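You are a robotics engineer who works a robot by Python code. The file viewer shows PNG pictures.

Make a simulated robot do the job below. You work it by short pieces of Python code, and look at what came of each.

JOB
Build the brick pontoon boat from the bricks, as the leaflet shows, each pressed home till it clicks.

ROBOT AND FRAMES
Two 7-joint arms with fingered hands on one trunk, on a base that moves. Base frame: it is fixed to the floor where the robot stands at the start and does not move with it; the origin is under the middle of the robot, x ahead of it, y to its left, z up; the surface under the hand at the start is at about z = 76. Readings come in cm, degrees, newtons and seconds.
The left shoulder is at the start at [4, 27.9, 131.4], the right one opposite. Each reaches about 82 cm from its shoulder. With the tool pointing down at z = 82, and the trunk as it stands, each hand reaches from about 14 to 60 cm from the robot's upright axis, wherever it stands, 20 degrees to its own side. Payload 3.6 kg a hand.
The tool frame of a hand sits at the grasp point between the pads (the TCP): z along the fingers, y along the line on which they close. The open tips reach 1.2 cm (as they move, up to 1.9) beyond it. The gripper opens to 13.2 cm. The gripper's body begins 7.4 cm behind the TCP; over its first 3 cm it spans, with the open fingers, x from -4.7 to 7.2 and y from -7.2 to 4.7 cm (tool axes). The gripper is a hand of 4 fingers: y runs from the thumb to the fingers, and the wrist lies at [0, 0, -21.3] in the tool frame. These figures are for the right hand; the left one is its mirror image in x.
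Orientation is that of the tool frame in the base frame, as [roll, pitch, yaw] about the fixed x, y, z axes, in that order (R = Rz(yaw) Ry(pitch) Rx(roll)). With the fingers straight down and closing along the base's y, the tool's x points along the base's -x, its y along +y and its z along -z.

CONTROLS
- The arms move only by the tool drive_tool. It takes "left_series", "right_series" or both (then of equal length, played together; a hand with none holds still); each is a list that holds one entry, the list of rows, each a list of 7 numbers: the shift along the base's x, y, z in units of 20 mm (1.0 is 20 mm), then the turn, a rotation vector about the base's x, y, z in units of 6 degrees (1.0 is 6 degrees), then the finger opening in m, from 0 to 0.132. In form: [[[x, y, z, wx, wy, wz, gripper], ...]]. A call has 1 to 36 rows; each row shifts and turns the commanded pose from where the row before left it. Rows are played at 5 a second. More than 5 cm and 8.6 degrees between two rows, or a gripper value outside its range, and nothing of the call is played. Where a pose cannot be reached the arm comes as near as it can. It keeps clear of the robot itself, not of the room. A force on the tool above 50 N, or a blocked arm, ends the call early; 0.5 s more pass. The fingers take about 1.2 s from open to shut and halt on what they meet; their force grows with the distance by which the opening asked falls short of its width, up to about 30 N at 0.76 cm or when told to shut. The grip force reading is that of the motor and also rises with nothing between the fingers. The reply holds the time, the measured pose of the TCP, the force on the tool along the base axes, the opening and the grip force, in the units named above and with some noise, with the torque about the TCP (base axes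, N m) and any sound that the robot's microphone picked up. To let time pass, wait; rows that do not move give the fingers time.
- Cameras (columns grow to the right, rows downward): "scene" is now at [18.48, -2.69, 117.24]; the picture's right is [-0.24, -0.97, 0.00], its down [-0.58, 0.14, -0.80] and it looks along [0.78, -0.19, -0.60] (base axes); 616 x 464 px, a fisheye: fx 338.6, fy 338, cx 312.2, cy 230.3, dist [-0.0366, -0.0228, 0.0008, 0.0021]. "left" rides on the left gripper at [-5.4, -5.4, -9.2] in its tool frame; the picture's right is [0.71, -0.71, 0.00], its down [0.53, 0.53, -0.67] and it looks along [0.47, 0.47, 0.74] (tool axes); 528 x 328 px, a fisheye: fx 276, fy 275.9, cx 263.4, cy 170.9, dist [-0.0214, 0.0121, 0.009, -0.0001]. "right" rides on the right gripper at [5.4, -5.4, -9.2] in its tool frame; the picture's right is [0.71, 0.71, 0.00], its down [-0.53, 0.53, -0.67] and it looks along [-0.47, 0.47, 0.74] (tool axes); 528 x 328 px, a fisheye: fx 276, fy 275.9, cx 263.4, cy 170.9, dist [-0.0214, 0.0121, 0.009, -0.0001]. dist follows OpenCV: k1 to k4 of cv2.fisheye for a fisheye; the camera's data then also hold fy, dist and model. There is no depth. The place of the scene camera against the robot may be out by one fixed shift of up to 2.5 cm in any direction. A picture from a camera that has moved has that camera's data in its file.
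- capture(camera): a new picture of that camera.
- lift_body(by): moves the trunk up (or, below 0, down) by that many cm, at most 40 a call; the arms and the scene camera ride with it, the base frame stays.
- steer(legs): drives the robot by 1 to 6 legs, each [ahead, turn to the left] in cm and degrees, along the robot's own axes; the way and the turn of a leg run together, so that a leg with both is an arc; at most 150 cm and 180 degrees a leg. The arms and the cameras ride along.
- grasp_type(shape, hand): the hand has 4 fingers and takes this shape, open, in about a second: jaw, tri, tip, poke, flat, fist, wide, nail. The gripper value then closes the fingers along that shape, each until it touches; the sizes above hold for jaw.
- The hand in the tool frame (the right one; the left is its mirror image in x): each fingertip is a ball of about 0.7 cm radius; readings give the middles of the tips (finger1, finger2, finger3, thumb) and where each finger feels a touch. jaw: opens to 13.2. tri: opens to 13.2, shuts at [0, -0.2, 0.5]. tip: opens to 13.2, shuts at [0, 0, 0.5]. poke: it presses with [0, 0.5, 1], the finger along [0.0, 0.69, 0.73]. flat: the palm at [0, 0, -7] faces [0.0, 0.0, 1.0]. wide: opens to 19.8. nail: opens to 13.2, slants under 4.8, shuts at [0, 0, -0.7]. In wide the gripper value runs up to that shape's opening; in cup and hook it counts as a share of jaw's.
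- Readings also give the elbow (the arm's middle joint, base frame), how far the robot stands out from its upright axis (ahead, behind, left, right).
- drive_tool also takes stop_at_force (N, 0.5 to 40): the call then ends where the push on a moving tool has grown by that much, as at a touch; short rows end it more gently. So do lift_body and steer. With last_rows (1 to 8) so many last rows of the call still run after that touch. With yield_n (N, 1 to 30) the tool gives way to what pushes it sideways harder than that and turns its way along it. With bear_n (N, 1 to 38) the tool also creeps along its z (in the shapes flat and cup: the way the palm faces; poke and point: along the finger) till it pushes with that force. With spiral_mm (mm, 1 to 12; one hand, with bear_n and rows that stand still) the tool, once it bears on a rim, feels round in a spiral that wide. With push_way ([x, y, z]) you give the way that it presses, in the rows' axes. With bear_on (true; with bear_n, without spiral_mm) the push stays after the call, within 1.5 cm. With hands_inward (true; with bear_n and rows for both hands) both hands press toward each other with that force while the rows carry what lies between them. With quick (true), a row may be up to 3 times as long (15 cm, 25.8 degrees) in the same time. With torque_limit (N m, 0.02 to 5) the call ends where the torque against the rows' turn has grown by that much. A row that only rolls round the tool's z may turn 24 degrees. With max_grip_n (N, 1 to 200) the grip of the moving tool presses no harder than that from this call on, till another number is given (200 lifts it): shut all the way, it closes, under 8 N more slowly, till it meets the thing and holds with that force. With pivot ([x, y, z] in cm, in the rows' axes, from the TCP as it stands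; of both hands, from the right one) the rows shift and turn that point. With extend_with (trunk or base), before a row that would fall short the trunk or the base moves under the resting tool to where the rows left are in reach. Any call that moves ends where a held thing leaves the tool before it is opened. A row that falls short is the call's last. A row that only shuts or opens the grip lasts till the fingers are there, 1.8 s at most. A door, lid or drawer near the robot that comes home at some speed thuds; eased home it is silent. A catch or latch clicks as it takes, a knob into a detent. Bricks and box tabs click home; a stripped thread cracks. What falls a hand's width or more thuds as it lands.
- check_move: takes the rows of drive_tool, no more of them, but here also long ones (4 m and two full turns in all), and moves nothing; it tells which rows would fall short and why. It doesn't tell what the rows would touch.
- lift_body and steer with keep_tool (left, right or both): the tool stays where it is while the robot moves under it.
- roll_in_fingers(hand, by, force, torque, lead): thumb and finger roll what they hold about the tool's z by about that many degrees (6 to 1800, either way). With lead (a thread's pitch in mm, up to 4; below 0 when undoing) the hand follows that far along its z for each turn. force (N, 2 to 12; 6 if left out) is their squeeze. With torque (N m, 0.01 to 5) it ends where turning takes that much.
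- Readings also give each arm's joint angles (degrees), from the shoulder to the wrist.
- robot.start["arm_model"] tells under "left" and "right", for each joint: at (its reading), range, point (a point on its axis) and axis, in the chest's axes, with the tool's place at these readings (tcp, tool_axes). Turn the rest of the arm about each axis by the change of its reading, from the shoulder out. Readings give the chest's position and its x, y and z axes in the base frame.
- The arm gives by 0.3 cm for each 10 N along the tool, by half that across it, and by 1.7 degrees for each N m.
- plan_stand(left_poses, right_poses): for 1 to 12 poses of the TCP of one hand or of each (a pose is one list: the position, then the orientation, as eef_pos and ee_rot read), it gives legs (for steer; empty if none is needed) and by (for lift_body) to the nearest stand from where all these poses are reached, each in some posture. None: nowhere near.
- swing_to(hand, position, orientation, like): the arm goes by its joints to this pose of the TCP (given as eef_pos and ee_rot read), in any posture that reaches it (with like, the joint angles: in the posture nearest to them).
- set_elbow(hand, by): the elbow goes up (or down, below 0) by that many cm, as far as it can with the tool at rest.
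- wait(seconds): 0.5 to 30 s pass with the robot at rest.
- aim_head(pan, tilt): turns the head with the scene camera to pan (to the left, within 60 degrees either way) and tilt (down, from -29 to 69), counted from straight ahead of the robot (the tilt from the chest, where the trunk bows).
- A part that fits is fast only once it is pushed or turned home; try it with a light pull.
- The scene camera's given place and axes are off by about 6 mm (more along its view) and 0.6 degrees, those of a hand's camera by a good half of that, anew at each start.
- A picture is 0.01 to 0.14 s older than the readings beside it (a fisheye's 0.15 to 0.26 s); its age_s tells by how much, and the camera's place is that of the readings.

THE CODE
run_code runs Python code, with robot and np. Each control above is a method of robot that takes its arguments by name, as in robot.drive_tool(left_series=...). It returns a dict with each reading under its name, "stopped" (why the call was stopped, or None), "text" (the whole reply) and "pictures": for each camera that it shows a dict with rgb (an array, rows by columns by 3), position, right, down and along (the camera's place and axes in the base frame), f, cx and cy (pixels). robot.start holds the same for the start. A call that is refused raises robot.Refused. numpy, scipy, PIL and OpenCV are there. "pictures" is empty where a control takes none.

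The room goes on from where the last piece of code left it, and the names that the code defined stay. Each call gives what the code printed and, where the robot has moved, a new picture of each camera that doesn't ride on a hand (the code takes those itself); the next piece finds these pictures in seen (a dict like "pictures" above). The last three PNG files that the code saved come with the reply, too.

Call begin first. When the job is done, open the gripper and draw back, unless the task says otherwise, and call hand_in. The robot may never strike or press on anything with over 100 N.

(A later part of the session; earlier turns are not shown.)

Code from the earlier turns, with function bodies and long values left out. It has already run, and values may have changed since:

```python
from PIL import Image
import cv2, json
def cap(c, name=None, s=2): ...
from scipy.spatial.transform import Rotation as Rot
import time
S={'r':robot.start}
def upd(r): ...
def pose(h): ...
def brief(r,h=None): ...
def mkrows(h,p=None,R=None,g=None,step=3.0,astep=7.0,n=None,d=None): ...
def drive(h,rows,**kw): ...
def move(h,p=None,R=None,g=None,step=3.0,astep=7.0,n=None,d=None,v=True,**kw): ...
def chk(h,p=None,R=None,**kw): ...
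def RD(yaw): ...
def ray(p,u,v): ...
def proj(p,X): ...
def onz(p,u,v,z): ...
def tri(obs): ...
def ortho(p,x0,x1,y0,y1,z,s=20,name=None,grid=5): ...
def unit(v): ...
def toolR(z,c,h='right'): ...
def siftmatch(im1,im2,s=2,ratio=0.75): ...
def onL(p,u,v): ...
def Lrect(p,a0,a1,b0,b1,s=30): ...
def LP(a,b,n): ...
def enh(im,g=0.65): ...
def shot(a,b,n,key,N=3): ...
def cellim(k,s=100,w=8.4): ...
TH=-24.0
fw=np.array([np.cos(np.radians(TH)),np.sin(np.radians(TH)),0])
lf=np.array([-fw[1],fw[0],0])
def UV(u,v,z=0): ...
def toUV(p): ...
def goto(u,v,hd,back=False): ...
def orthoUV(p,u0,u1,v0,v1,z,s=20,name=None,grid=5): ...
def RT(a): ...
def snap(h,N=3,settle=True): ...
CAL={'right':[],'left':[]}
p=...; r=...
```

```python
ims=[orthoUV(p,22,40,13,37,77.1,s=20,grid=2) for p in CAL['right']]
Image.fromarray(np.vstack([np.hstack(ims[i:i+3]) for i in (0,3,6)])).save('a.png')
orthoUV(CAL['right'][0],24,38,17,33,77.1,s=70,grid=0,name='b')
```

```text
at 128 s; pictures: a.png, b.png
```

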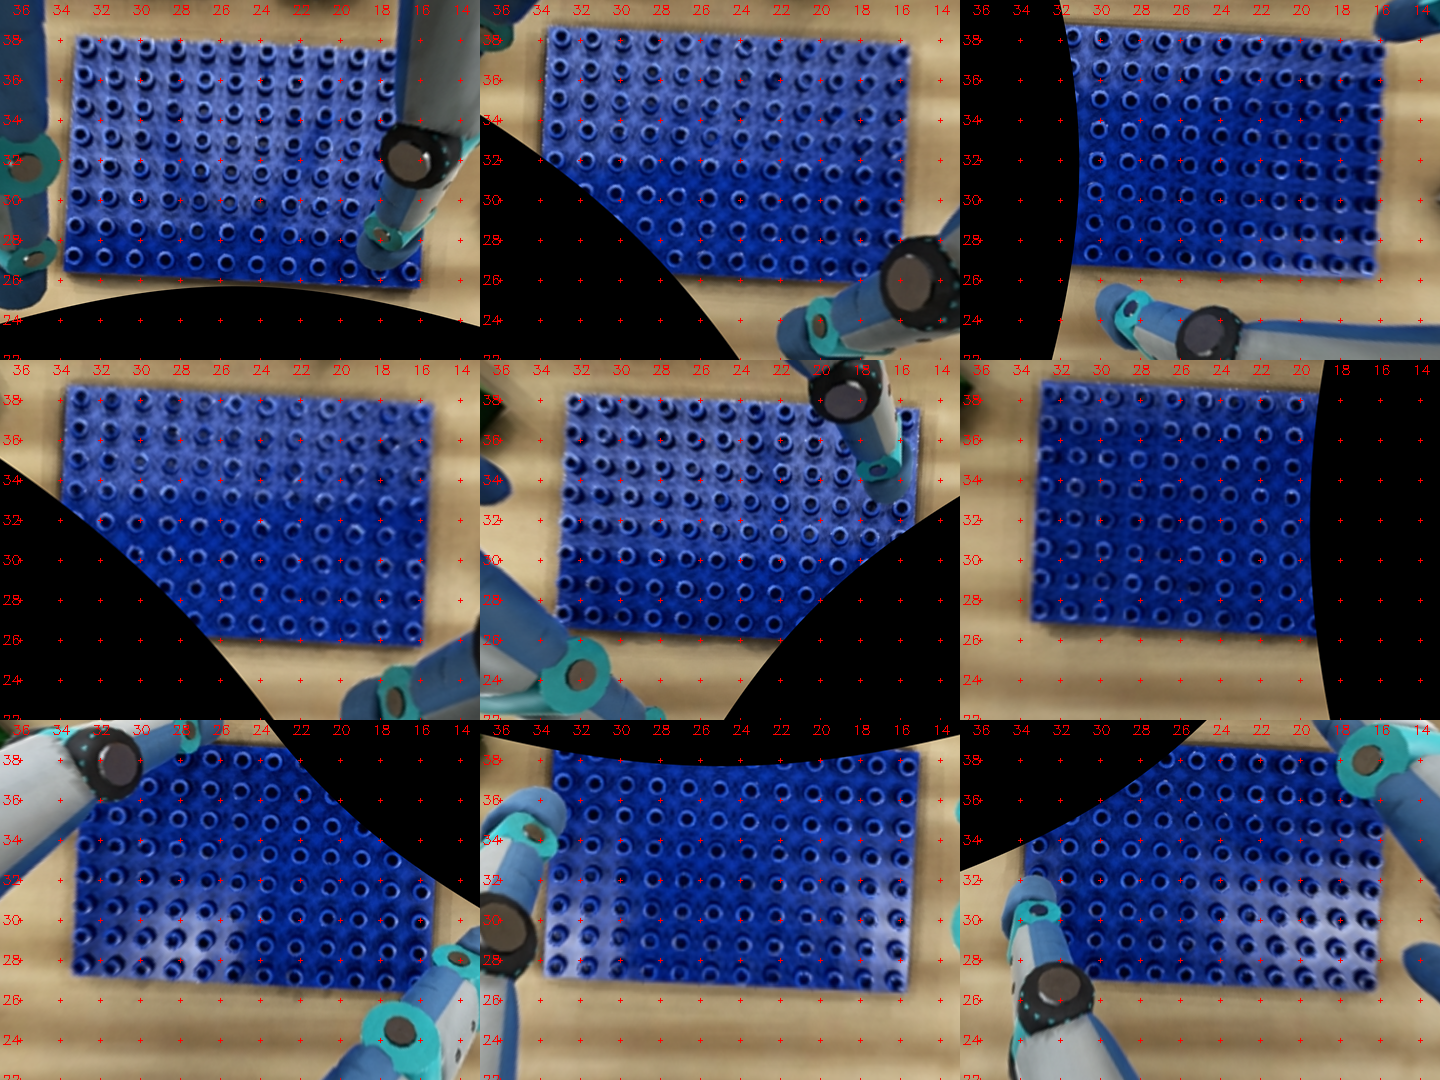

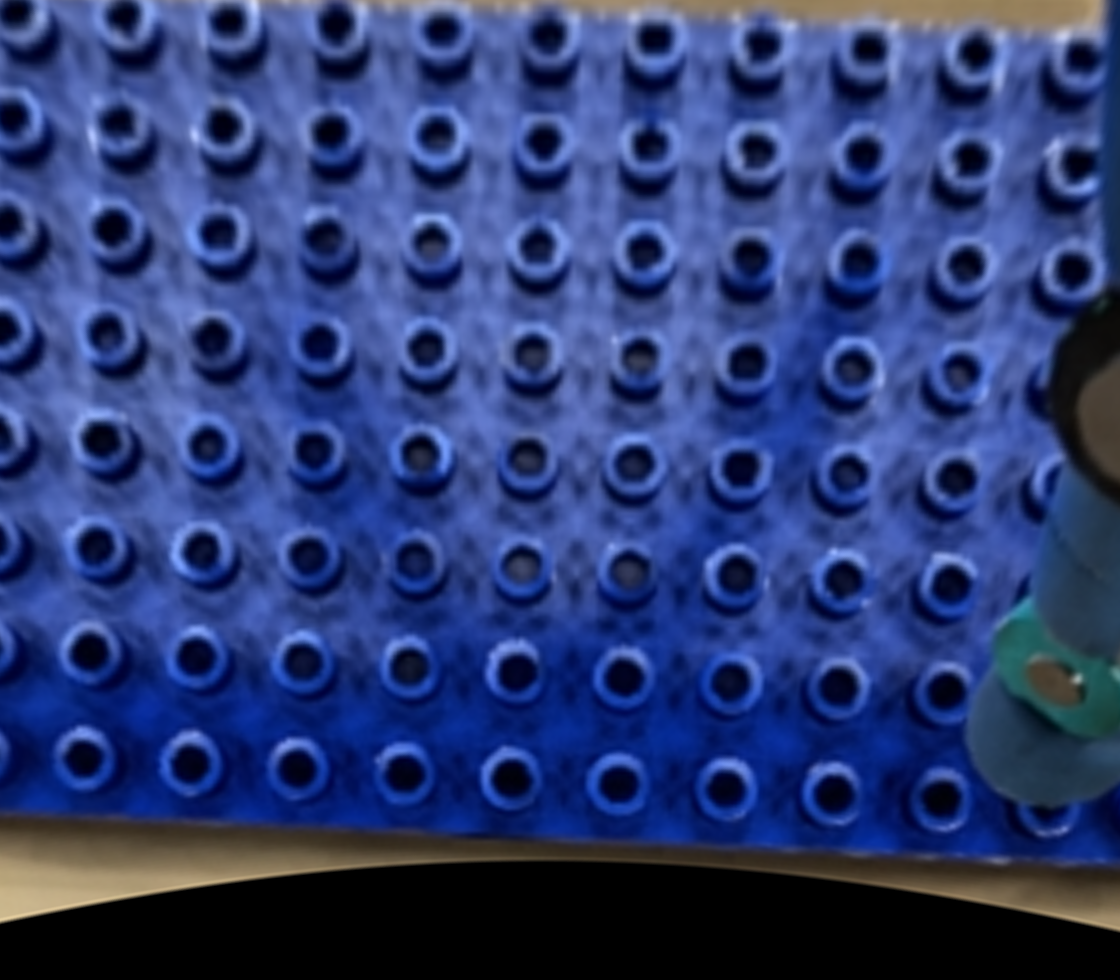

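```python
from scipy.optimize import least_squares
from scipy import ndimage as ndi
def ringresp(im,s,rin=0.27,rout=0.45,ch=2):
    g=im[...,ch].astype(np.float32) if ch is not None else im.astype(np.float32).mean(2)
    g=np.log(g+25)
    n=int(rout*s)+3; yy,xx=np.mgrid[-n:n+1,-n:n+1]; rr=np.hypot(xx,yy)/s
    a=np.clip((rin-0.02-rr)*s/2+.5,0,1); b=np.clip((rr-rin-0.03)*s/2+.5,0,1)*np.clip((rout-rr)*s/2+.5,0,1)
    k=(b/b.sum()-a/a.sum()).astype(np.float32)
    return cv2.filter2D(g,-1,k)
def peaks(R_,thr,size):
    m=(ndi.maximum_filter(R_,size)==R_)&(R_>thr); m[:3]=m[-3:]=False; m[:,:3]=m[:,-3:]=False
    out=[]
    for r_,c_ in zip(*np.nonzero(m)):
        d=2
        dy=d*(R_[r_-d,c_]-R_[r_+d,c_])/(2*(R_[r_-d,c_]-2*R_[r_,c_]+R_[r_+d,c_])-1e-9); dx=d*(R_[r_,c_-d]-R_[r_,c_+d])/(2*(R_[r_,c_-d]-2*R_[r_,c_]+R_[r_,c_+d])-1e-9)
        out.append((r_+dy,c_+dx,R_[r_,c_]))
    return np.array(out).reshape(-1,3)
def findrings(p,u0,u1,v0,v1,z,s=40,thr=0.3,ch=2):
    im=orthoUV(p,u0,u1,v0,v1,z,s=s,grid=0)
    pk=peaks(ringresp(im,s,ch=ch),thr,int(s*0.9))
    U=u1-pk[:,0]/s; V=v1-pk[:,1]/s
    P=U[:,None]*fw+V[:,None]*lf+np.array([0,0,z]); px=proj(p,P)
    ok=(px[:,0]>8)&(px[:,0]<p['rgb'].shape[1]-8)&(px[:,1]>8)&(px[:,1]<p['rgb'].shape[0]-8)
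    return np.stack([U,V],1)[ok],px[ok],pk[ok,2]
def gridpts(c,ang,pitch,ni=12,nj=8):
    # i runs to the right (-v), j runs away (+u); ang = turn of the plate to the left
    a=np.radians(ang); ei=np.array([np.sin(a),-np.cos(a)]); ej=np.array([np.cos(a),np.sin(a)])
    I,J=np.meshgrid(np.arange(ni)-(ni-1)/2,np.arange(nj)-(nj-1)/2,indexing='ij')
    return np.array(c)+pitch*(I.ravel()[:,None]*ei+J.ravel()[:,None]*ej)
def assoc(p,c,ang,pitch,z,tol=0.25):
    D,px,sc=findrings(p,23,41,13,37,z)
    best=None
    for du in np.arange(-.7,.71,.1):
        for dv in np.arange(-.7,.71,.1):
            g=gridpts(np.array(c)+[du,dv],ang,pitch); dd=np.linalg.norm(D[:,None]-g[None],axis=2); sc_=np.exp(-dd.min(1)**2/0.08).sum()
            if best is None or sc_>best[0]: best=(sc_,du,dv,dd)
    dd=best[3]; ok=dd.min(1)<tol
    return dd.argmin(1)[ok],px[ok],best[1:3]
OB={'right':[]}
for p in CAL['right']:
    idx,px,sh=assoc(p,[32.3,24.6],-2.7,1.53,77.1); OB['right'].append((idx,px)); print(len(idx),np.round(sh,1))
def corr(p,x,mode='cam'):
    q=dict(p)
    if mode=='cam': pos=p['pos0']
    else: pos=p['tcp']+p['R'].apply([5.4 if p['cam']=='right' else -5.4,-5.4,-9.2])
    M=p['M0']@Rot.from_rotvec(x[3:6],degrees=True).as_matrix()
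    q['position']=pos+p['M0']@x[:3]; q['right'],q['down'],q['along']=M.T
    return q
def resid(x,h,mode,per=False):
    g=gridpts(x[6:8],x[8],x[9]); P=g[:,:1]*fw+g[:,1:]*lf+np.array([0,0,x[10]])
    out=[(proj(corr(p,x,mode),P[idx])-px) for p,(idx,px) in zip(CAL[h],OB[h])]
    return out if per else np.concatenate(out).ravel()
for mode in ('cam','tcp'):
    s=least_squares(resid,[0,0,0,0,0,0,32.3,24.6,-2.7,1.56,76.8],args=('right',mode),loss='soft_l1',f_scale=0.5)
    print(mode,np.round(s.x,3).tolist(),np.sqrt(np.mean(s.fun**2)),np.median(np.abs(s.fun)))
    print([np.round(np.median(e,0),2).tolist() for e in resid(s.x,'right',mode,True)])
```

```text
87 [-0.1  0.1]
85 [0.1 0.1]
80 [0.2 0.1]
75 [0.1 0.1]
81 [-0.  -0.3]
72 [ 0.2 -0.2]
76 [ 0.3 -0.2]
84 [ 0.3 -0.2]
76 [0.3 0.1]
cam [-0.533, -4.63, 4.607, -0.686, 2.404, -2.663, 32.5, 24.553, 0.835, 1.624, 69.886] 0.7193085623317725 0.34448400889582587
[[-1.01, 0.28], [-0.22, -0.19], [-0.14, -0.44], [-0.11, 0.19], [0.67, 0.57], [1.22, 0.29], [0.11, -0.19], [-0.75, -0.12], [1.89, -0.19]]
tcp [-2.78, 3.525, -3.51, -0.097, 13.2, -14.077, 32.705, 24.808, 16.464, 1.613, 81.451] 0.549717259617641 0.3796875275169924
[[0.76, 0.4], [0.67, -0.2], [-0.94, 0.26], [-0.22, 0.21], [-0.13, -0.09], [-0.15, 0.06], [0.34, -0.89], [0.03, -0.51], [-0.44, 0.46]]
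at 128 s; pictures: none, as the robot has not moved
```

```python
def tilt(ax,deg): return Rot.from_rotvec(unit(ax)*deg,degrees=True)
for a,z,T in ((0,86,tilt(fw,22)),(0,86,tilt(fw,-22)),(-45,86,tilt(lf,-22)),(-45,87,tilt(lf,18)),(-90,87,tilt(fw,22)),(45,86,tilt(lf,-20))):
    r=move('right',UV(32,25,z),T*RT(a),v=False)
    p=snap('right'); CAL['right'].append(p); print(a,z,r['stopped'],toUV(p['tcp']),p['off'])
    idx,px,sh=assoc(p,[32.3,24.6],-2.7,1.53,77.1); OB['right'].append((idx,px)); print(len(idx),np.round(sh,1))
move('right',UV(32,25,88),RT(0))
def resid2(x,h,mode):
    return np.concatenate([resid(x,h,mode),x[:3]/1.0,x[3:6]/1.0])
for mode in ('cam','tcp'):
    s=least_squares(resid2,[0,0,0,0,0,0,32.3,24.6,-2.7,1.56,76.8],args=('right',mode),loss='soft_l1',f_scale=0.5)
    print(mode,np.round(s.x,3).tolist(),np.sqrt(np.mean(s.fun**2)),np.median(np.abs(s.fun)))
    print([np.round(np.median(e,0),2).tolist() for e in resid(s.x,'right',mode,True)])
```

```text
0 86 None [31.97 25.13 86.  ] [ 5.43 -5.54 -9.01]
66 [-0.  -0.1]
0 86 None [32.08 24.97 85.99] [ 5.51 -5.41 -9.24]
86 [-0.  -0.1]
-45 86 None [32.02 25.06 85.98] [ 5.39 -5.6  -9.21]
70 [ 0.1 -0.1]
-45 87 None [31.85 24.89 86.96] [ 5.51 -5.41 -9.05]
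96 [-0.1 -0. ]
-90 87 None [31.93 25.05 87.02] [ 5.27 -5.46 -9.17]
83 [0.1 0.2]
45 86 None [32.11 25.09 85.99] [ 5.57 -5.28 -9.17]
74 [ 0.2 -0.2]
right t 148.1 pos [39.36, 9.99, 87.9] rot [-179.9, -0.1, 155.8] F [-0.3, -0.1, -0.8] M [0.02, 0.0, -0.02] w 13.17 gf 0.1
cam [-0.006, 0.038, -0.549, -0.552, -0.13, 0.107, 32.466, 24.528, -2.929, 1.622, 76.832] 0.6904029731317538 0.4708365486176618
[[-0.97, 0.42], [-0.37, -0.45], [-0.2, -0.67], [0.23, 0.18], [1.07, 0.94], [1.41, 0.49], [0.2, -0.0], [-0.82, 0.14], [0.93, -0.47], [-0.02, 0.78], [-0.6, -1.05], [0.6, -1.05], [-0.58, 0.27], [0.19, 0.38], [0.12, -0.23]]
tcp [-0.18, 0.179, -0.531, -0.373, 0.538, -0.434, 32.588, 24.594, -2.09, 1.606, 77.121] 0.6577245359828844 0.38531585306881766
[[0.68, 0.59], [0.09, -0.54], [-1.73, 0.32], [-0.43, 0.26], [0.07, -1.1], [-0.92, -0.27], [0.3, -0.2], [0.11, -0.93], [-0.36, 0.19], [-0.2, 0.22], [-1.17, 0.0], [0.24, -0.11], [0.4, -0.2], [0.39, 0.64], [0.41, 0.64]]
at 148 s; pictures: scene
```

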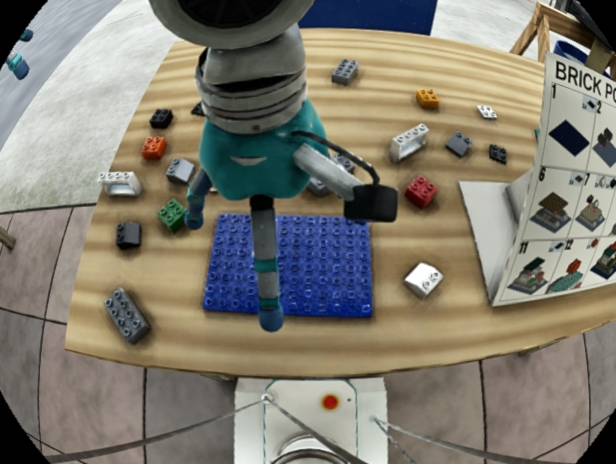

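```python
def setpose(p,pos,M):
    q=dict(p); q['position']=pos; q['right'],q['down'],q['along']=M.T; return q
def camM(p): return np.stack([p['right'],p['down'],p['along']],1)
def pnp(p,P,px):
    M=camM(p)
    f=lambda y:(proj(setpose(p,p['position']+y[:3],Rot.from_rotvec(y[3:],degrees=True).as_matrix()@M),P)-px).ravel()
    s=least_squares(f,np.zeros(6),loss='soft_l1',f_scale=0.3)
    return setpose(p,p['position']+s.x[:3],Rot.from_rotvec(s.x[3:],degrees=True).as_matrix()@M),s
g=gridpts([32.55,24.57],-2.5,1.6); PG=g[:,:1]*fw+g[:,1:]*lf+np.array([0,0,77.1])
np.set_printoptions(precision=2)
for p,(idx,px) in zip(CAL['right'],OB['right']):
    q,s=pnp(p,PG[idx],px); Ri=p['R'].inv()
    print('rms %.2f'%np.sqrt(np.mean(s.fun**2)),'vs cam',Ri.apply(q['position']-p['pos0']),'vs tcp',Ri.apply(q['position']-p['tcp']),'rot',Ri.apply(s.x[3:]))
```

```text
rms 0.24 vs cam [-0.05 -0.24 -0.55] vs tcp [ 5.45 -5.67 -9.61] rot [-0.61 -0.16 -0.29]
rms 0.13 vs cam [ 0.04 -0.19 -0.49] vs tcp [ 5.41 -5.69 -9.57] rot [-0.39 -0.09 -0.32]
rms 0.14 vs cam [ 0.11 -0.24 -0.44] vs tcp [ 5.3  -5.78 -9.67] rot [-0.55 -0.12 -0.34]
rms 0.13 vs cam [-0.03 -0.02 -0.55] vs tcp [ 5.29 -5.6  -9.73] rot [-0.11  0.06 -0.35]
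rms 0.20 vs cam [-0.   -0.19 -0.64] vs tcp [ 5.49 -5.74 -9.55] rot [-0.57 -0.12 -0.33]
rms 0.12 vs cam [-0.05 -0.25 -0.57] vs tcp [ 5.43 -5.84 -9.8 ] rot [-0.57  0.02 -0.4 ]
rms 0.28 vs cam [-0.02 -0.32 -0.48] vs tcp [ 5.45 -5.63 -9.62] rot [-0.52 -0.07 -0.3 ]
rms 0.14 vs cam [-0.04 -0.32 -0.42] vs tcp [ 5.45 -5.65 -9.62] rot [-0.4  -0.04 -0.27]
rms 0.33 vs cam [ 0.14 -0.28 -0.51] vs tcp [ 5.34 -5.66 -9.64] rot [-0.5   0.01 -0.36]
rms 0.11 vs cam [-0.05 -0.16 -0.69] vs tcp [ 5.38 -5.71 -9.7 ] rot [-0.5   0.03 -0.15]
rms 0.12 vs cam [-0.19 -0.32 -0.37] vs tcp [ 5.32 -5.73 -9.61] rot [-0.43  0.1  -0.44]
rms 0.09 vs cam [ 0.03 -0.2  -0.43] vs tcp [ 5.41 -5.79 -9.63] rot [-0.66 -0.03 -0.26]
rms 0.13 vs cam [-0.12 -0.13 -0.62] vs tcp [ 5.39 -5.54 -9.67] rot [-0.07  0.06 -0.39]
rms 0.14 vs cam [ 0.1   0.06 -0.51] vs tcp [ 5.38 -5.4  -9.68] rot [ 0.05 -0.12 -0.07]
rms 0.13 vs cam [-0.15 -0.41 -0.46] vs tcp [ 5.42 -5.69 -9.63] rot [-0.67  0.02 -0.44]
at 148 s; pictures: none, as the robot has not moved
```

```python
def resid3(y,h):
    x=np.concatenate([y[:9],[1.6],y[9:]]); return np.concatenate([resid(x,h,'tcp'),x[:3]/1.0,x[3:6]/1.0])
s=least_squares(resid3,[0,0,0,0,0,0,32.3,24.6,-2.7,76.8],args=('right',),loss='soft_l1',f_scale=0.5); print(np.round(s.x,3).tolist())
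XC={'right':s.x[:6].copy()}
move('right',UV(32,15,106),RT(0),v=False)
move('right',UV(36,-6,112),RT(0))
move('left',UV(33,28,100),RT(0),v=False)
OB['left']=[]; CAL['left']=[]
I_=Rot.identity()
for a,z,T in ((0,85,I_),(45,82,I_),(90,86,I_),(135,82,I_),(90,87,tilt(fw,-22)),(45,86,tilt(lf,-22)),(45,87,tilt(lf,18)),(0,86,tilt(fw,22)),(0,86,tilt(fw,-22)),(-45,82,I_),(-90,86,I_),(-135,82,I_),(-45,86,tilt(lf,-20))):
    r=move('left',UV(32,25,z),T*RT(a),v=False)
    p=snap('left'); CAL['left'].append(p)
    idx,px,sh=assoc(p,[32.4,24.6],-2.5,1.58,77.1,tol=0.33); OB['left'].append((idx,px)); print(a,z,r['stopped'],toUV(p['tcp']),len(idx),np.round(sh,1))
move('left',UV(32,25,88),RT(0))
s=least_squares(resid3,[0,0,0,0,0,0,32.3,24.6,-2.7,76.8],args=('left',),loss='soft_l1',f_scale=0.5); print(np.round(s.x,3).tolist(),np.median(np.abs(s.fun)))
XC['left']=s.x[:6].copy()
```

```text
[-0.178, 0.194, -0.488, -0.331, 0.535, -0.434, 32.587, 24.596, -2.093, 77.151]
right t 152.1 pos [30.45, -20.29, 112.04] rot [179.8, 0.1, 156.0] F [0.1, -0.5, 0.5] M [-0.01, 0.0, 0.0] w 13.17 gf 0.0
0 85 None [31.89 24.98 85.1 ] 60 [ 0.7 -0. ]
45 82 None [32.07 25.05 81.87] 57 [0.7 0.4]
90 86 None [32.01 24.88 85.94] 67 [0.1 0.7]
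135 82 None [31.94 25.3  81.98] 60 [-0.5  0.7]
90 87 None [32.15 24.81 87.07] 62 [ 0.2 -0.6]
45 86 None [31.89 25.09 86.01] 56 [0.5 0.3]
45 87 None [32.06 24.97 86.96] 53 [0.6 0.4]
0 86 None [31.98 25.14 86.13] 56 [ 0.7 -0.1]
0 86 None [32.   24.91 86.06] 73 [0.7 0.1]
-45 82 None [32.   24.94 81.66] 52 [ 0.4 -0.4]
-90 86 None [31.96 25.11 86.15] 69 [-0.  -0.7]
-135 82 None [31.85 24.75 82.08] 64 [-0.7 -0.4]
-45 86 None [32.26 25.11 86.01] 53 [ 0.4 -0.4]
left t 188.9 pos [39.26, 9.87, 87.85] rot [-179.7, -0.4, 156.3] F [0.7, 0.1, -0.5] M [0.03, -0.01, 0.01] w 13.14 gf 0.1
[0.435, 0.576, 0.623, 0.62, -0.002, -0.043, 32.562, 24.583, -2.776, 77.278] 0.6951542651936649
at 189 s; pictures: scene
```

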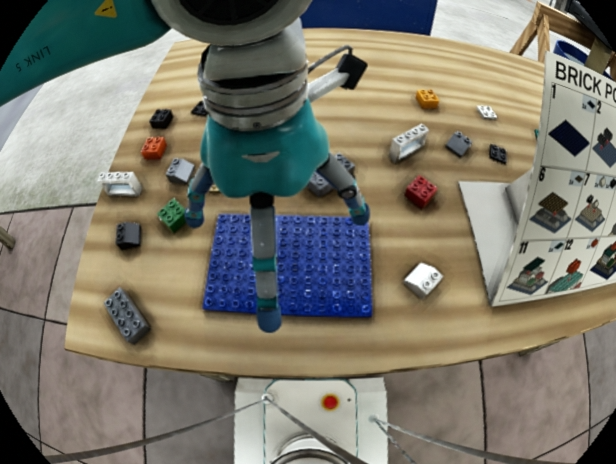

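```python
for it in range(2):
    for k,p in enumerate(CAL['left']):
        q=corr(p,XC['left'],'tcp')
        idx,px,sh=assoc(q,[32.57,24.59],-2.4,1.6,77.15,tol=0.25); OB['left'][k]=(idx,px)
        if it==1: print(len(idx),np.round(sh,1),end='; ')
    s=least_squares(resid3,list(XC['left'])+[32.3,24.6,-2.7,76.8],args=('left',),loss='soft_l1',f_scale=0.5); print(np.round(s.x,3).tolist(),np.median(np.abs(s.fun)))
    XC['left']=s.x[:6].copy()
for p,(idx,px) in zip(CAL['left'],OB['left']):
    q,s=pnp(p,PG[idx],px); Ri=p['R'].inv()
    print('rms %.2f'%np.sqrt(np.mean(s.fun**2)),'vs cam',Ri.apply(q['position']-p['pos0']),'vs tcp',Ri.apply(q['position']-p['tcp']),'rot',Ri.apply(s.x[3:]))
```

```text
[0.449, 0.399, 0.718, 0.255, 0.035, -0.257, 32.579, 24.592, -2.556, 77.21] 0.5822113616303426
75 [-0.1  0.1]; 79 [-0.   0.1]; 75 [ 0.1 -0.2]; 79 [-0. -0.]; 63 [ 0.1 -0. ]; 95 [-0. -0.]; 58 [ 0.1 -0. ]; 59 [-0.   0.1]; 86 [-0. -0.]; 72 [-0.1 -0. ]; 80 [-0. -0.]; 90 [ 0.1 -0.1]; 67 [-0.   0.1]; [0.441, 0.391, 0.718, 0.233, 0.064, -0.259, 32.579, 24.59, -2.541, 77.214] 0.5886108854254104
rms 0.14 vs cam [0.55 0.3  0.54] vs tcp [-4.81 -5.17 -8.63] rot [ 0.1   0.35 -0.55]
rms 0.16 vs cam [0.69 0.31 0.5 ] vs tcp [-4.61 -5.15 -8.75] rot [ 0.08  0.27 -0.48]
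rms 0.14 vs cam [0.79 0.12 0.44] vs tcp [-4.87 -5.05 -8.73] rot [ 0.05  0.34 -0.44]
rms 0.13 vs cam [0.77 0.15 0.52] vs tcp [-4.68 -5.08 -8.78] rot [ 0.04  0.37 -0.54]
rms 0.16 vs cam [0.77 0.28 0.39] vs tcp [-4.77 -4.95 -8.8 ] rot [ 0.3   0.44 -0.25]
rms 0.12 vs cam [0.67 0.25 0.54] vs tcp [-4.69 -5.14 -8.81] rot [-0.01  0.25 -0.33]
rms 0.12 vs cam [0.61 0.16 0.53] vs tcp [-4.65 -5.11 -8.79] rot [ 0.19  0.32 -0.34]
rms 0.14 vs cam [0.45 0.26 0.5 ] vs tcp [-4.76 -5.24 -8.71] rot [ 0.1   0.5  -0.49]
rms 0.11 vs cam [0.58 0.2  0.45] vs tcp [-4.63 -5.11 -8.65] rot [ 0.06  0.08 -0.26]
rms 0.10 vs cam [0.48 0.4  0.57] vs tcp [-4.75 -5.14 -8.86] rot [ 0.02  0.38 -0.38]
rms 0.11 vs cam [0.7  0.46 0.51] vs tcp [-4.78 -5.16 -8.81] rot [ 0.17  0.38 -0.34]
rms 0.11 vs cam [0.79 0.41 0.58] vs tcp [-4.65 -5.2  -8.62] rot [ 0.03  0.31 -0.36]
rms 0.11 vs cam [0.55 0.32 0.55] vs tcp [-4.76 -5.24 -8.73] rot [ 0.01  0.43 -0.52]
at 189 s; pictures: none, as the robot has not moved
```

```python
lib=r'''
RTB=Rot.from_euler('z',TH,degrees=True)      # table -> base
def Rz(a): return Rot.from_euler('z',a,degrees=True)
def RW(a): return Rot.from_euler('xyz',[180,0,180+a],degrees=True)  # tool down in table frame
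def tpose(h):
    P,R=pose(h); return RTB.inv().apply(P),RTB.inv()*R
def tcam(p):
    h=p['cam']; q=corr(p,XC[h],'tcp') if h!='scene' else p
    q=setpose(q,RTB.inv().apply(q['position']),RTB.inv().as_matrix()@camM(q))
    if h!='scene':
        q['T']=RTB.inv().apply(p['tcp'])
        M0=RTB.inv().as_matrix()@p['M0']; q['RT']=Rot.from_matrix(M0@MT[h].T)
    return q
MT={h:np.mean([p['R'].inv().as_matrix()@p['M0'] for p in CAL[h]],0) for h in CAL}
def look(h,N=3,settle=True): return tcam(snap(h,N,settle))
SH=0.34
def model(kind):
    ni,nj,H,sl={'b24':(4,2,1.92,0),'b22':(2,2,1.92,0),'sl':(2,2,1.92,1),'p22':(2,2,.64,0),'tan':(8,6,.64,0),'teal':(4,6,.64,0),'win':(4,1,3.84,0),'base':(12,8,.64,0)}[kind]
    a=ni*.8-.02;b=nj*.8-.02
    prof=[(-a,0),(a,0),(a,H),(-a,H)] if not sl else [(-a,0),(a,0),(a,LIP),(0,H),(-a,H)]
    n=len(prof); N=[]
    for k in range(n):
        d=np.subtract(prof[(k+1)%n],prof[k]); N.append(unit([d[1],0,-d[0]]))
    E=[]
    for k in range(n):
        p0,p1=prof[k],prof[(k+1)%n]
        E.append(([p0[0],-b,p0[1]],[p0[0],b,p0[1]],N[k-1],N[k]))
        for s_ in (-1,1): E.append(([p0[0],s_*b,p0[1]],[p1[0],s_*b,p1[1]],N[k],np.array([0,s_,0.])))
    st=[((i-(ni-1)/2)*1.6,(j-(nj-1)/2)*1.6,H+SH) for i in range(ni) for j in range(nj) if not(sl and i==1)]
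    planes=[(N[k],N[k]@[prof[k][0],0,prof[k][1]]) for k in range(n)]+[(np.array([0,1.,0]),b),(np.array([0,-1.,0]),b)]
    P=[];T=[];N1=[];N2=[];K=[]
    for e0,e1,n1,n2 in E:
        e0=np.array(e0,float);e1=np.array(e1,float);L=np.linalg.norm(e1-e0)
        m=max(1,int(L/0.16))
        for t in (np.arange(m)+.5)/m:
            if L>1 and min(t,1-t)*L<0.12: continue
            P.append(e0+t*(e1-e0));T.append((e1-e0)/L);N1.append(n1);N2.append(n2);K.append(0)
    for c in st:
        for r_,k in ((RIN,1),(ROUT,2)):
            for t in np.arange(10)*2*np.pi/10:
                P.append(np.array(c)+r_*np.array([np.cos(t),np.sin(t),0]));T.append([-np.sin(t),np.cos(t),0]);N1.append([0,0,1]);N2.append([0,0,1]);K.append(k)
    return dict(P=np.array(P),T=np.array(T,float),N1=np.array(N1,float),N2=np.array(N2,float),K=np.array(K),st=np.array(st),planes=planes,H=H,E=E,a=a,b=b)
LIP=0.36;RIN=0.29;ROUT=0.47
MOD={k:model(k) for k in ('b24','b22','sl','p22','tan','teal','win','base')}
def blocked(C,W,piece):
    kind,pos,R=piece; m=MOD[kind]; c=R.inv().apply(C-pos); w=R.inv().apply(W-pos); d=c-w; L=np.linalg.norm(d,axis=1); d=d/L[:,None]
    t0=np.full(len(w),0.06); t1=L.copy()
    for n,o in m['planes']:
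        den=d@n; num=o-0.02-w@n
        with np.errstate(divide='ignore',invalid='ignore'): t=num/den
        t1=np.where(den>1e-9,np.minimum(t1,t),t1); t0=np.where(den<-1e-9,np.maximum(t0,t),t0); t1=np.where((np.abs(den)<=1e-9)&(num<0),-1,t1)
    B=t1>t0
    for zz in (m['H']+0.03,m['H']+SH/2,m['H']+SH-0.03):
        with np.errstate(divide='ignore',invalid='ignore'): t=(zz-w[:,2])/d[:,2]
        x=w[:,:2]+t[:,None]*d[:,:2]
        B|=(t>0.02)&(np.linalg.norm(x[:,None]-m['st'][None,:,:2],axis=2).min(1)<ROUT+0.03)
    return B
def fingermask(q):
    H,W=q['rgb'].shape[:2]; M=np.zeros((H,W),np.uint8)
    if q['cam']=='scene': return M
    for k,t in enumerate(q['tips']):
        e=np.array({0:[1,0,0],1:[0,1,0],2:[-1,0,0],3:[0,-1,0]}[k],float)
        if q['cam']=='left': e[0]=-e[0]
        for X,rad in FCHAIN(t,e):
            w=q['T']+q['RT'].apply(X); D=np.linalg.norm(w-q['position']); c=proj(q,w)
            cv2.circle(M,(int(c[0]),int(c[1])),int(q['f']*np.arcsin(min(.9,rad/D))*1.08)+1,1,-1)
    M[270:]=1
    return M
def FCHAIN(t,e):
    b=e*3.3+[0,0,-7.6]; d=t-b; L=np.linalg.norm(d); nrm=unit(e-d*(e@d)/L**2); bul=np.sqrt(max(0,4.7**2-(L/2)**2))*0.85
    return [(b+d*s+nrm*bul*4*s*(1-s),1.15-0.35*s) for s in np.linspace(0,1,24)]
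def vis(q,piece,others=(),studs=True):
    kind,pos,R=piece; m=MOD[kind]; W=pos+R.apply(m['P']); d=q['position']-W; d/=np.linalg.norm(d,axis=1)[:,None]
    f1=(R.apply(m['N1'])*d).sum(1); f2=(R.apply(m['N2'])*d).sum(1)
    ok=(np.maximum(f1,f2)>0.12)&~blocked(q['position'],W,piece)
    for o in others: ok&=~blocked(q['position'],W,o)
    px=proj(q,W); H_,W_=q['rgb'].shape[:2]
    ok&=(px[:,0]>6)&(px[:,0]<W_-6)&(px[:,1]>6)&(px[:,1]<H_-6)
    if 'fm' not in q: q['fm']=fingermask(q)
    ii=np.clip(px.round().astype(int),0,[W_-1,H_-1]); ok&=q['fm'][ii[:,1],ii[:,0]]==0
    if not studs: ok&=m['K']==0
    return ok
def grads(q):
    if 'gx' not in q:
        f=np.sqrt(cv2.GaussianBlur(q['rgb'].astype(np.float32),(0,0),0.6)+6)
        q['gx']=cv2.Sobel(f,-1,1,0,ksize=3)/8; q['gy']=cv2.Sobel(f,-1,0,1,ksize=3)/8
    return q['gx'],q['gy']
def samp(im,px):
    sh=px.shape[:-1]; f=px.reshape(-1,2).astype(np.float32); n=len(f); pad=(-n)%1000
    f=np.vstack([f,np.zeros((pad,2),np.float32)]).reshape(-1,1000,2)
    o=cv2.remap(im,f[...,0],f[...,1],cv2.INTER_CUBIC).reshape(-1,3)[:n]; return o.reshape(sh+(3,))
def estr(q,px,nr,K):
    gx,gy=grads(q); g=samp(gx,px)*nr[...,0:1]+samp(gy,px)*nr[...,1:2]
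    e=np.linalg.norm(g,axis=-1)
    return np.where(K==1,np.clip(g.sum(-1)/1.7,0,None),e)
def gather(q,pieces,others,studs):
    Ws=[];Ts=[];Ks=[]
    for k,pc in enumerate(pieces):
        ok=vis(q,pc,list(others)+pieces[:k]+pieces[k+1:],studs); m=MOD[pc[0]]
        Ws.append(pc[1]+pc[2].apply(m['P'][ok]).reshape(-1,3));Ts.append(pc[2].apply(m['T'])[ok]);Ks.append(m['K'][ok])
    return np.vstack(Ws),np.vstack(Ts),np.concatenate(Ks)
def pxn(q,W,T):
    px=proj(q,W); t=proj(q,W+0.02*T)-px; t/=np.linalg.norm(t,axis=-1,keepdims=True)+1e-9
    return px,np.stack([-t[...,1],t[...,0]],-1)
def shift(pieces,c,x):
    D=Rot.from_rotvec(x[3:],degrees=True); return [(k,c+D.apply(p-c)+x[:3],D*R) for k,p,R in pieces]
def coarse(qs,pieces,rng=1.0,arng=12,st=0.1,ast=3,others=(),studs=True):
    c=pieces[0][1].copy(); dx=np.arange(-rng,rng+1e-6,st); DX=np.stack(np.meshgrid(dx,dx,[0],indexing='ij'),-1).reshape(-1,3); best=(-1,)
    for a in np.arange(-arng,arng+1e-6,ast):
        pcs=shift(pieces,c,np.array([0,0,0,0,0,a])); sc=np.zeros(len(DX)); n=0
        for q in qs:
            W,T,K=gather(q,pcs,others,studs)
            if len(W)>260: ii=np.linspace(0,len(W)-1,260).astype(int); W,T,K=W[ii],T[ii],K[ii]
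            if not len(W): continue
            _,nr=pxn(q,W,T); px=proj(q,W[None]+DX[:,None]); e=estr(q,px,nr[None],K[None]); sc+=np.tanh(e/0.9).sum(1); n+=len(W)
        k=sc.argmax()
        if sc[k]/n>best[0]: best=(sc[k]/n,DX[k],a)
    return shift(pieces,c,np.r_[best[1],0,0,best[2]]),best[0]
def refine(qs,pieces,sig=(9,9,1e-3,1e-3,1e-3,99),others=(),rads=(3,2.5,2,1.5,1.5),studs=True,c=None):
    c=pieces[0][1].copy() if c is None else c; tot=np.zeros(6); sig=np.array(sig,float); p0=pieces
    for rad in rads:
        pcs=shift(p0,c,tot); J=[];r=[];w=[]
        for q in qs:
            W,T,K=gather(q,pcs,others,studs)
            if not len(W): continue
            px,nr=pxn(q,W,T); o=np.arange(-rad,rad+.01,.25)
            e=estr(q,px[:,None]+o[None,:,None]*nr[:,None],nr[:,None],K[:,None])
            lm=np.zeros_like(e,bool); lm[:,1:-1]=(e[:,1:-1]>=e[:,:-2])&(e[:,1:-1]>e[:,2:])
            e2=np.where(lm,e*np.exp(-o**2/(2*rad**2)),0); k=e2.argmax(1); em=e2.max(1); good=em>0.10
            cc=c+tot[:3]; Jq=np.zeros((len(W),6))
            for j in range(3):
                d=np.zeros(3); d[j]=0.01; Jq[:,j]=((proj(q,W+d)-px)*nr).sum(1)/0.01
                Jq[:,3+j]=((proj(q,W+np.cross(np.radians(d*10),W-cc))-px)*nr).sum(1)/0.1
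            J.append(Jq[good]);r.append(o[k][good]);w.append((np.tanh(em/0.7)*np.where(K==2,0.4,1))[good])
        J=np.vstack(J);r=np.concatenate(r);w=np.concatenate(w); x=np.zeros(6)
        for it in range(6):
            ww=w/(1+((r-J@x)/0.6)**2)*0.5; A=(J*ww[:,None]).T@J+np.diag(1/sig**2); x=np.linalg.solve(A,(J*ww[:,None]).T@r-tot/sig**2)
        tot=tot+x
    res=r-J@x
    return shift(p0,c,tot),dict(x=tot,n=len(r),mad=float(np.median(np.abs(res))),sd=np.sqrt(np.diag(np.linalg.inv(A))))
def overlay(q,pieces,others=(),s=6,pad=22,g=0.7,mask=False,box=None,draw=True):
    W,T,K=gather(q,pieces,others,True); allW=np.vstack([pc[1]+pc[2].apply(MOD[pc[0]]['P']) for pc in pieces]); a=proj(q,allW)
    H_,W_=q['rgb'].shape[:2]
    x0,y0=np.maximum(a.min(0)-pad,0).astype(int); x1,y1=np.minimum(a.max(0)+pad,[W_,H_]).astype(int)
    if box: x0,y0,x1,y1=box
    im=((q['rgb'][y0:y1,x0:x1]/255.)**g*255).astype(np.uint8); im=cv2.resize(im,None,fx=s,fy=s,interpolation=cv2.INTER_CUBIC)
    if mask:
        mk=cv2.resize(q['fm'][y0:y1,x0:x1],None,fx=s,fy=s,interpolation=cv2.INTER_NEAREST); cs,_=cv2.findContours(mk,cv2.RETR_LIST,cv2.CHAIN_APPROX_NONE); cv2.drawContours(im,cs,-1,(255,255,0),1)
    if draw:
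        for p,k in zip(proj(q,W),K):
            if k<2: cv2.circle(im,(int((p[0]-x0+.5)*s),int((p[1]-y0+.5)*s)),1 if s<6 else 2,(255,0,255) if k else (0,255,0),-1)
    return im
def sheet(ims,name,W=1500):
    rows=[];cur=[];w=0
    for im in ims:
        if cur and w+im.shape[1]>W: rows.append(cur);cur=[];w=0
        cur.append(im);w+=im.shape[1]
    rows.append(cur); Wm=max(sum(i.shape[1] for i in r) for r in rows); out=[]
    for r in rows:
        Hm=max(i.shape[0] for i in r); x=np.hstack([np.pad(i,((0,Hm-i.shape[0]),(0,0),(0,0))) for i in r]); out.append(np.pad(x,((0,0),(0,Wm-x.shape[1]),(0,0))))
    Image.fromarray(np.vstack(out)).save(name+'.png')
def pstr(pc): return '%s pos %s rpy %s'%(pc[0],np.round(pc[1],2),np.round(pc[2].as_euler('xyz',degrees=True),1))
def tmove(h,p=None,a=None,d=None,R=None,v=False,**kw):
    if a is not None: R=RW(a)
    r=move(h,None if p is None else RTB.apply(p),None if R is None else RTB*R,d=None if d is None else RTB.apply(d),v=False,**kw)
    if v or r['stopped']: tb(h)
    return r
def tb(h):
    r=S['r'];P,R=tpose(h); e=(R*RW(0).inv()).as_euler('xyz',degrees=True)
    print(h,'t',r['time_s'],'T',P,'rpy',np.round(e,1),'F',np.round(RTB.inv().apply(r[h+'_contact_force']),1),'M',np.round(RTB.inv().apply(r[h+'_moment']),2),'w',r[h+'_grip_width'],'gf',r[h+'_finger_force'],'STOP: %s'%r['stopped'] if r['stopped'] else '')
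    std=('time_s','left_','right_','trunk travel','robot x','stands out','chest ','head pan','left joints allow','right joints allow')
    for l in r['text'].split('\n'):
        if l and (not l.startswith(std) or 'touch' in l or 'mean' in l): print('   >',l)
'''
open('lib.py','w').write(lib); exec(lib)
ZT=76.18
tmove('left',[26,43,90],a=0); tmove('left',[25,45,83],a=35,g=0.06,v=True)
q=look('left'); print(q['tips'])
pc=[('b24',np.array([24,44.8,ZT]),Rz(43))]
t=time.time(); pc,sc=coarse([q],pc,rng=1.6); pc,inf=refine([q],pc); print(pstr(pc[0]),sc,inf,time.time()-t)
sheet([overlay(q,pc,s=7)],'a'); sheet([overlay(q,pc,s=2,mask=True,box=(0,0,528,328))],'b')
```

```text
left t 192.3 T [25.1  44.85 83.04] rpy [ 0.2 -0.2 35.1] F [ 0.   0.2 -0.1] M [ 0.01 -0.04  0.02] w 5.67 gf 0.0 
[[-9.3   0.03 -0.63]
 [-0.02  3.74  0.45]
 [ 9.34 -0.01 -0.69]
 [-0.02 -3.76  0.6 ]]
b24 pos [24.82 44.38 76.18] rpy [-0.  -0.  45.5] 0.7648020322943097 {'x': array([ 0.02, -0.02, -0.  ,  0.  , -0.  , -0.49]), 'n': 264, 'mad': 0.2616716861440481, 'sd': array([0.01, 0.01, 0.  , 0.  , 0.  , 0.29])} 1.0371654033660889
at 193 s; pictures: scene, a.png, b.png
```

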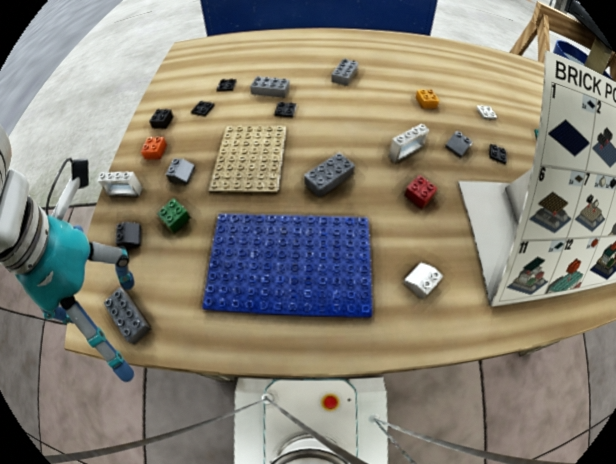

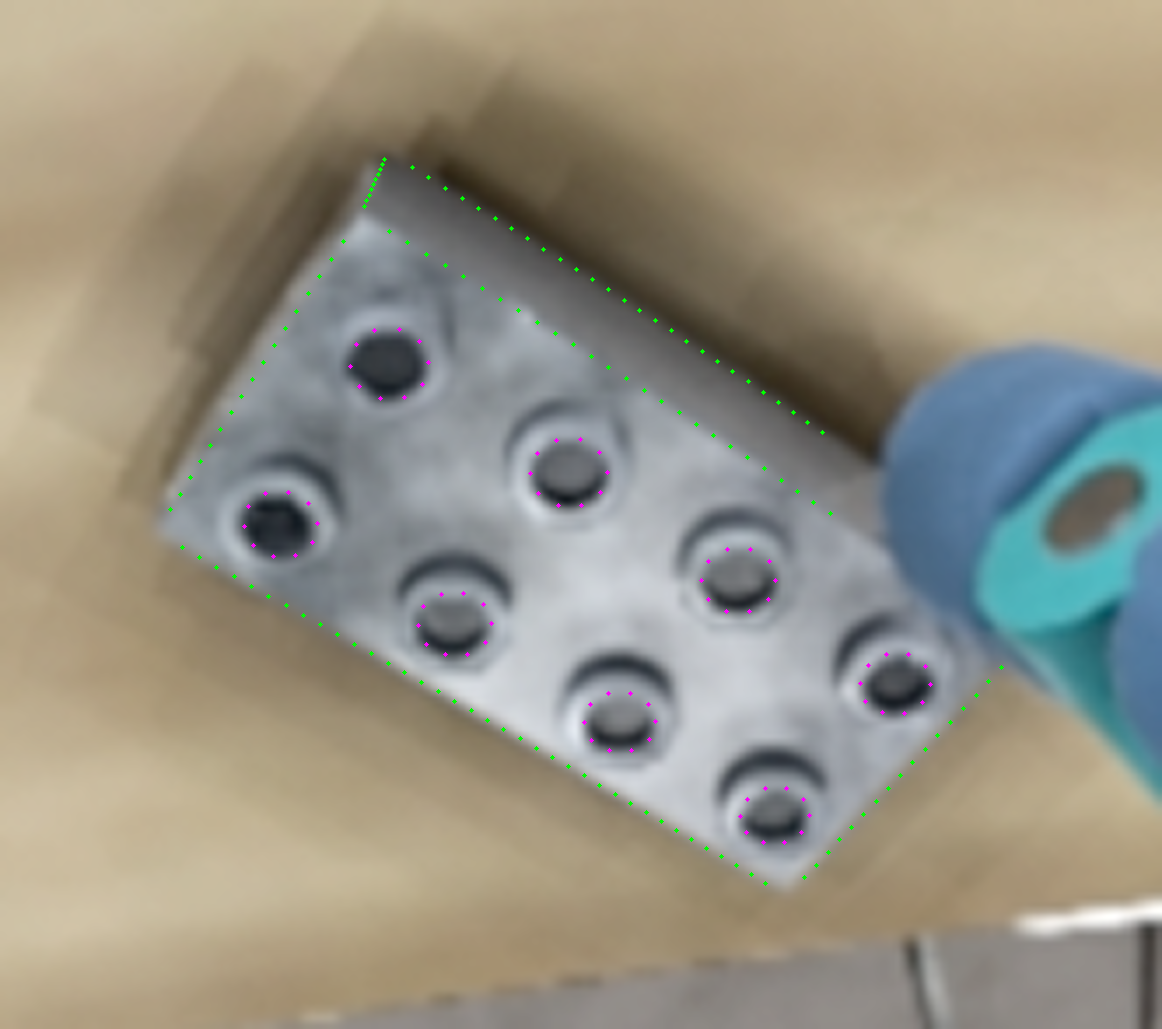

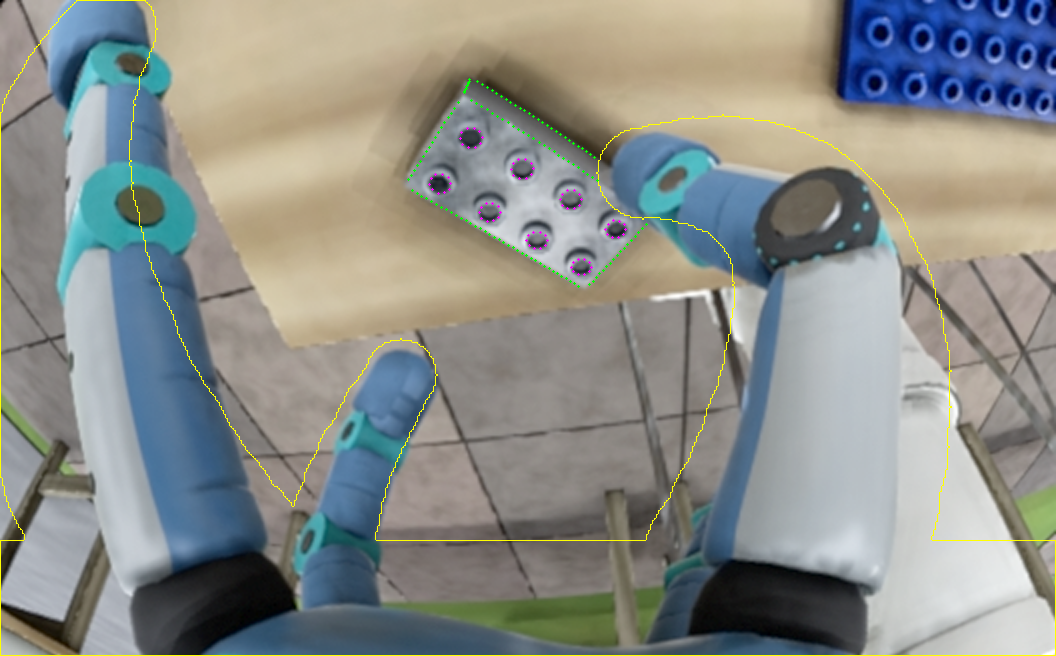

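```python
def FCHAIN(t,e):
    b=e*3.3+[0,0,-7.6]; d=t-b; L=np.linalg.norm(d); nrm=unit(e-d*(e@d)/L**2); bul=np.sqrt(max(0,4.7**2-(L/2)**2))*0.7
    if abs(e[0])>0.5 and abs(t[0])>8: bul=0.25
    return [(b+d*s+nrm*bul*4*s*(1-s),1.15-0.38*s) for s in np.linspace(0,1,24)]
h='left'; A=pc[0]
tmove(h,A[1]+[0,0,5],a=45.5,g=0.048)
q=look(h); pc,inf=refine([q],[A]); A=pc[0]; print(pstr(A),inf['mad'],q['T'],q['tips'].tolist())
yaw=A[2].as_euler('xyz',degrees=True)[2]
tmove(h,d=A[1]+[0,0,1.85]-q['T'],a=yaw,step=1.5,stop_at_force=6,v=True)
q0=look(h)
r=drive(h,[[0]*6+[0.0]]); tb(h); print(r[h+'_fingertips'])
q1=look(h)
tmove(h,d=[0,0,5],step=1.5,v=True)
q2=look(h); print(q2['tips'].tolist())
p0,inf=refine([q0],[A]); print(pstr(p0[0]),inf['mad'])
p1,inf=refine([q1],p0,sig=(1,1,.1,3,3,9)); print(pstr(p1[0]),inf['mad'])
def carry(pc,qa,qb):
    D=qb['RT']*qa['RT'].inv(); return (pc[0],qb['T']+D.apply(pc[1]-qa['T']),D*pc[2])
p2,inf=refine([q2],[carry(p1[0],q1,q2)],sig=(1,1,.3,5,5,9)); print(pstr(p2[0]),inf, q2['T'])
sheet([overlay(q1,p1,s=4),overlay(q2,p2,s=4)],'a'); sheet([overlay(q2,p2,s=2,mask=True,box=(0,0,528,328))],'b')
```

```text
b24 pos [24.87 44.36 76.18] rpy [-0.  -0.  47.2] 0.5399240363768378 [25.08 44.41 81.16] [[-9.65, -0.03, -0.87], [0.01, 3.09, 0.52], [9.58, 0.0, -0.9], [0.01, -3.06, 0.53]]
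left t 196.6 T [24.81 44.5  77.93] rpy [-0.   0.  47.2] F [ 1.1 -0.1 -0.3] M [-0.02 -0.01  0.04] w 4.78 gf 0.1 
left t 198.8 T [24.81 44.5  77.93] rpy [-0.   0.  47.2] F [-0.8 -0.6  0.3] M [ 0.02 -0.01 -0.01] w 2.98 gf 30.3 
   > left_mean force: [-0.1, -0.06, -0.15]
   > left_touch: [-, [-0.02, 1.75, 0.4], -, [-0.01, -1.29, 0.44]]
   > right_mean force: [-0.19, -0.01, 0.01]
[[-8.84, 0.0, -0.35], [-0.03, 2.24, 0.35], [8.85, -0.03, -0.36], [0.02, -1.74, 0.48]]
left t 200.5 T [24.84 44.5  83.08] rpy [-0.   0.  47.2] F [-0.3 -0.3 -0.2] M [0.01 0.   0.03] w 2.98 gf 30.3 
   > left_touch: [-, [0.09, 1.76, 0.44], -, [0.01, -1.26, 0.36]]
[[-7.9, -0.04, 0.28], [0.01, 2.1, 0.43], [7.93, 0.0, 0.25], [0.02, -1.74, 0.48]]
b24 pos [24.94 44.4  76.18] rpy [-0.  -0.  45.7] 0.4839889218381989
b24 pos [24.93 44.36 76.21] rpy [-0.7  0.5 46.2] 0.48819133140049537
b24 pos [24.97 44.43 81.33] rpy [-0.2  0.1 46.7] {'x': array([-0.  ,  0.05,  0.  ,  0.55,  0.12,  0.52]), 'n': 120, 'mad': 0.4968359303156485, 'sd': array([0.06, 0.03, 0.06, 0.94, 0.97, 0.61])} [24.86 44.51 83.05]
at 201 s; pictures: scene, a.png, b.png
```

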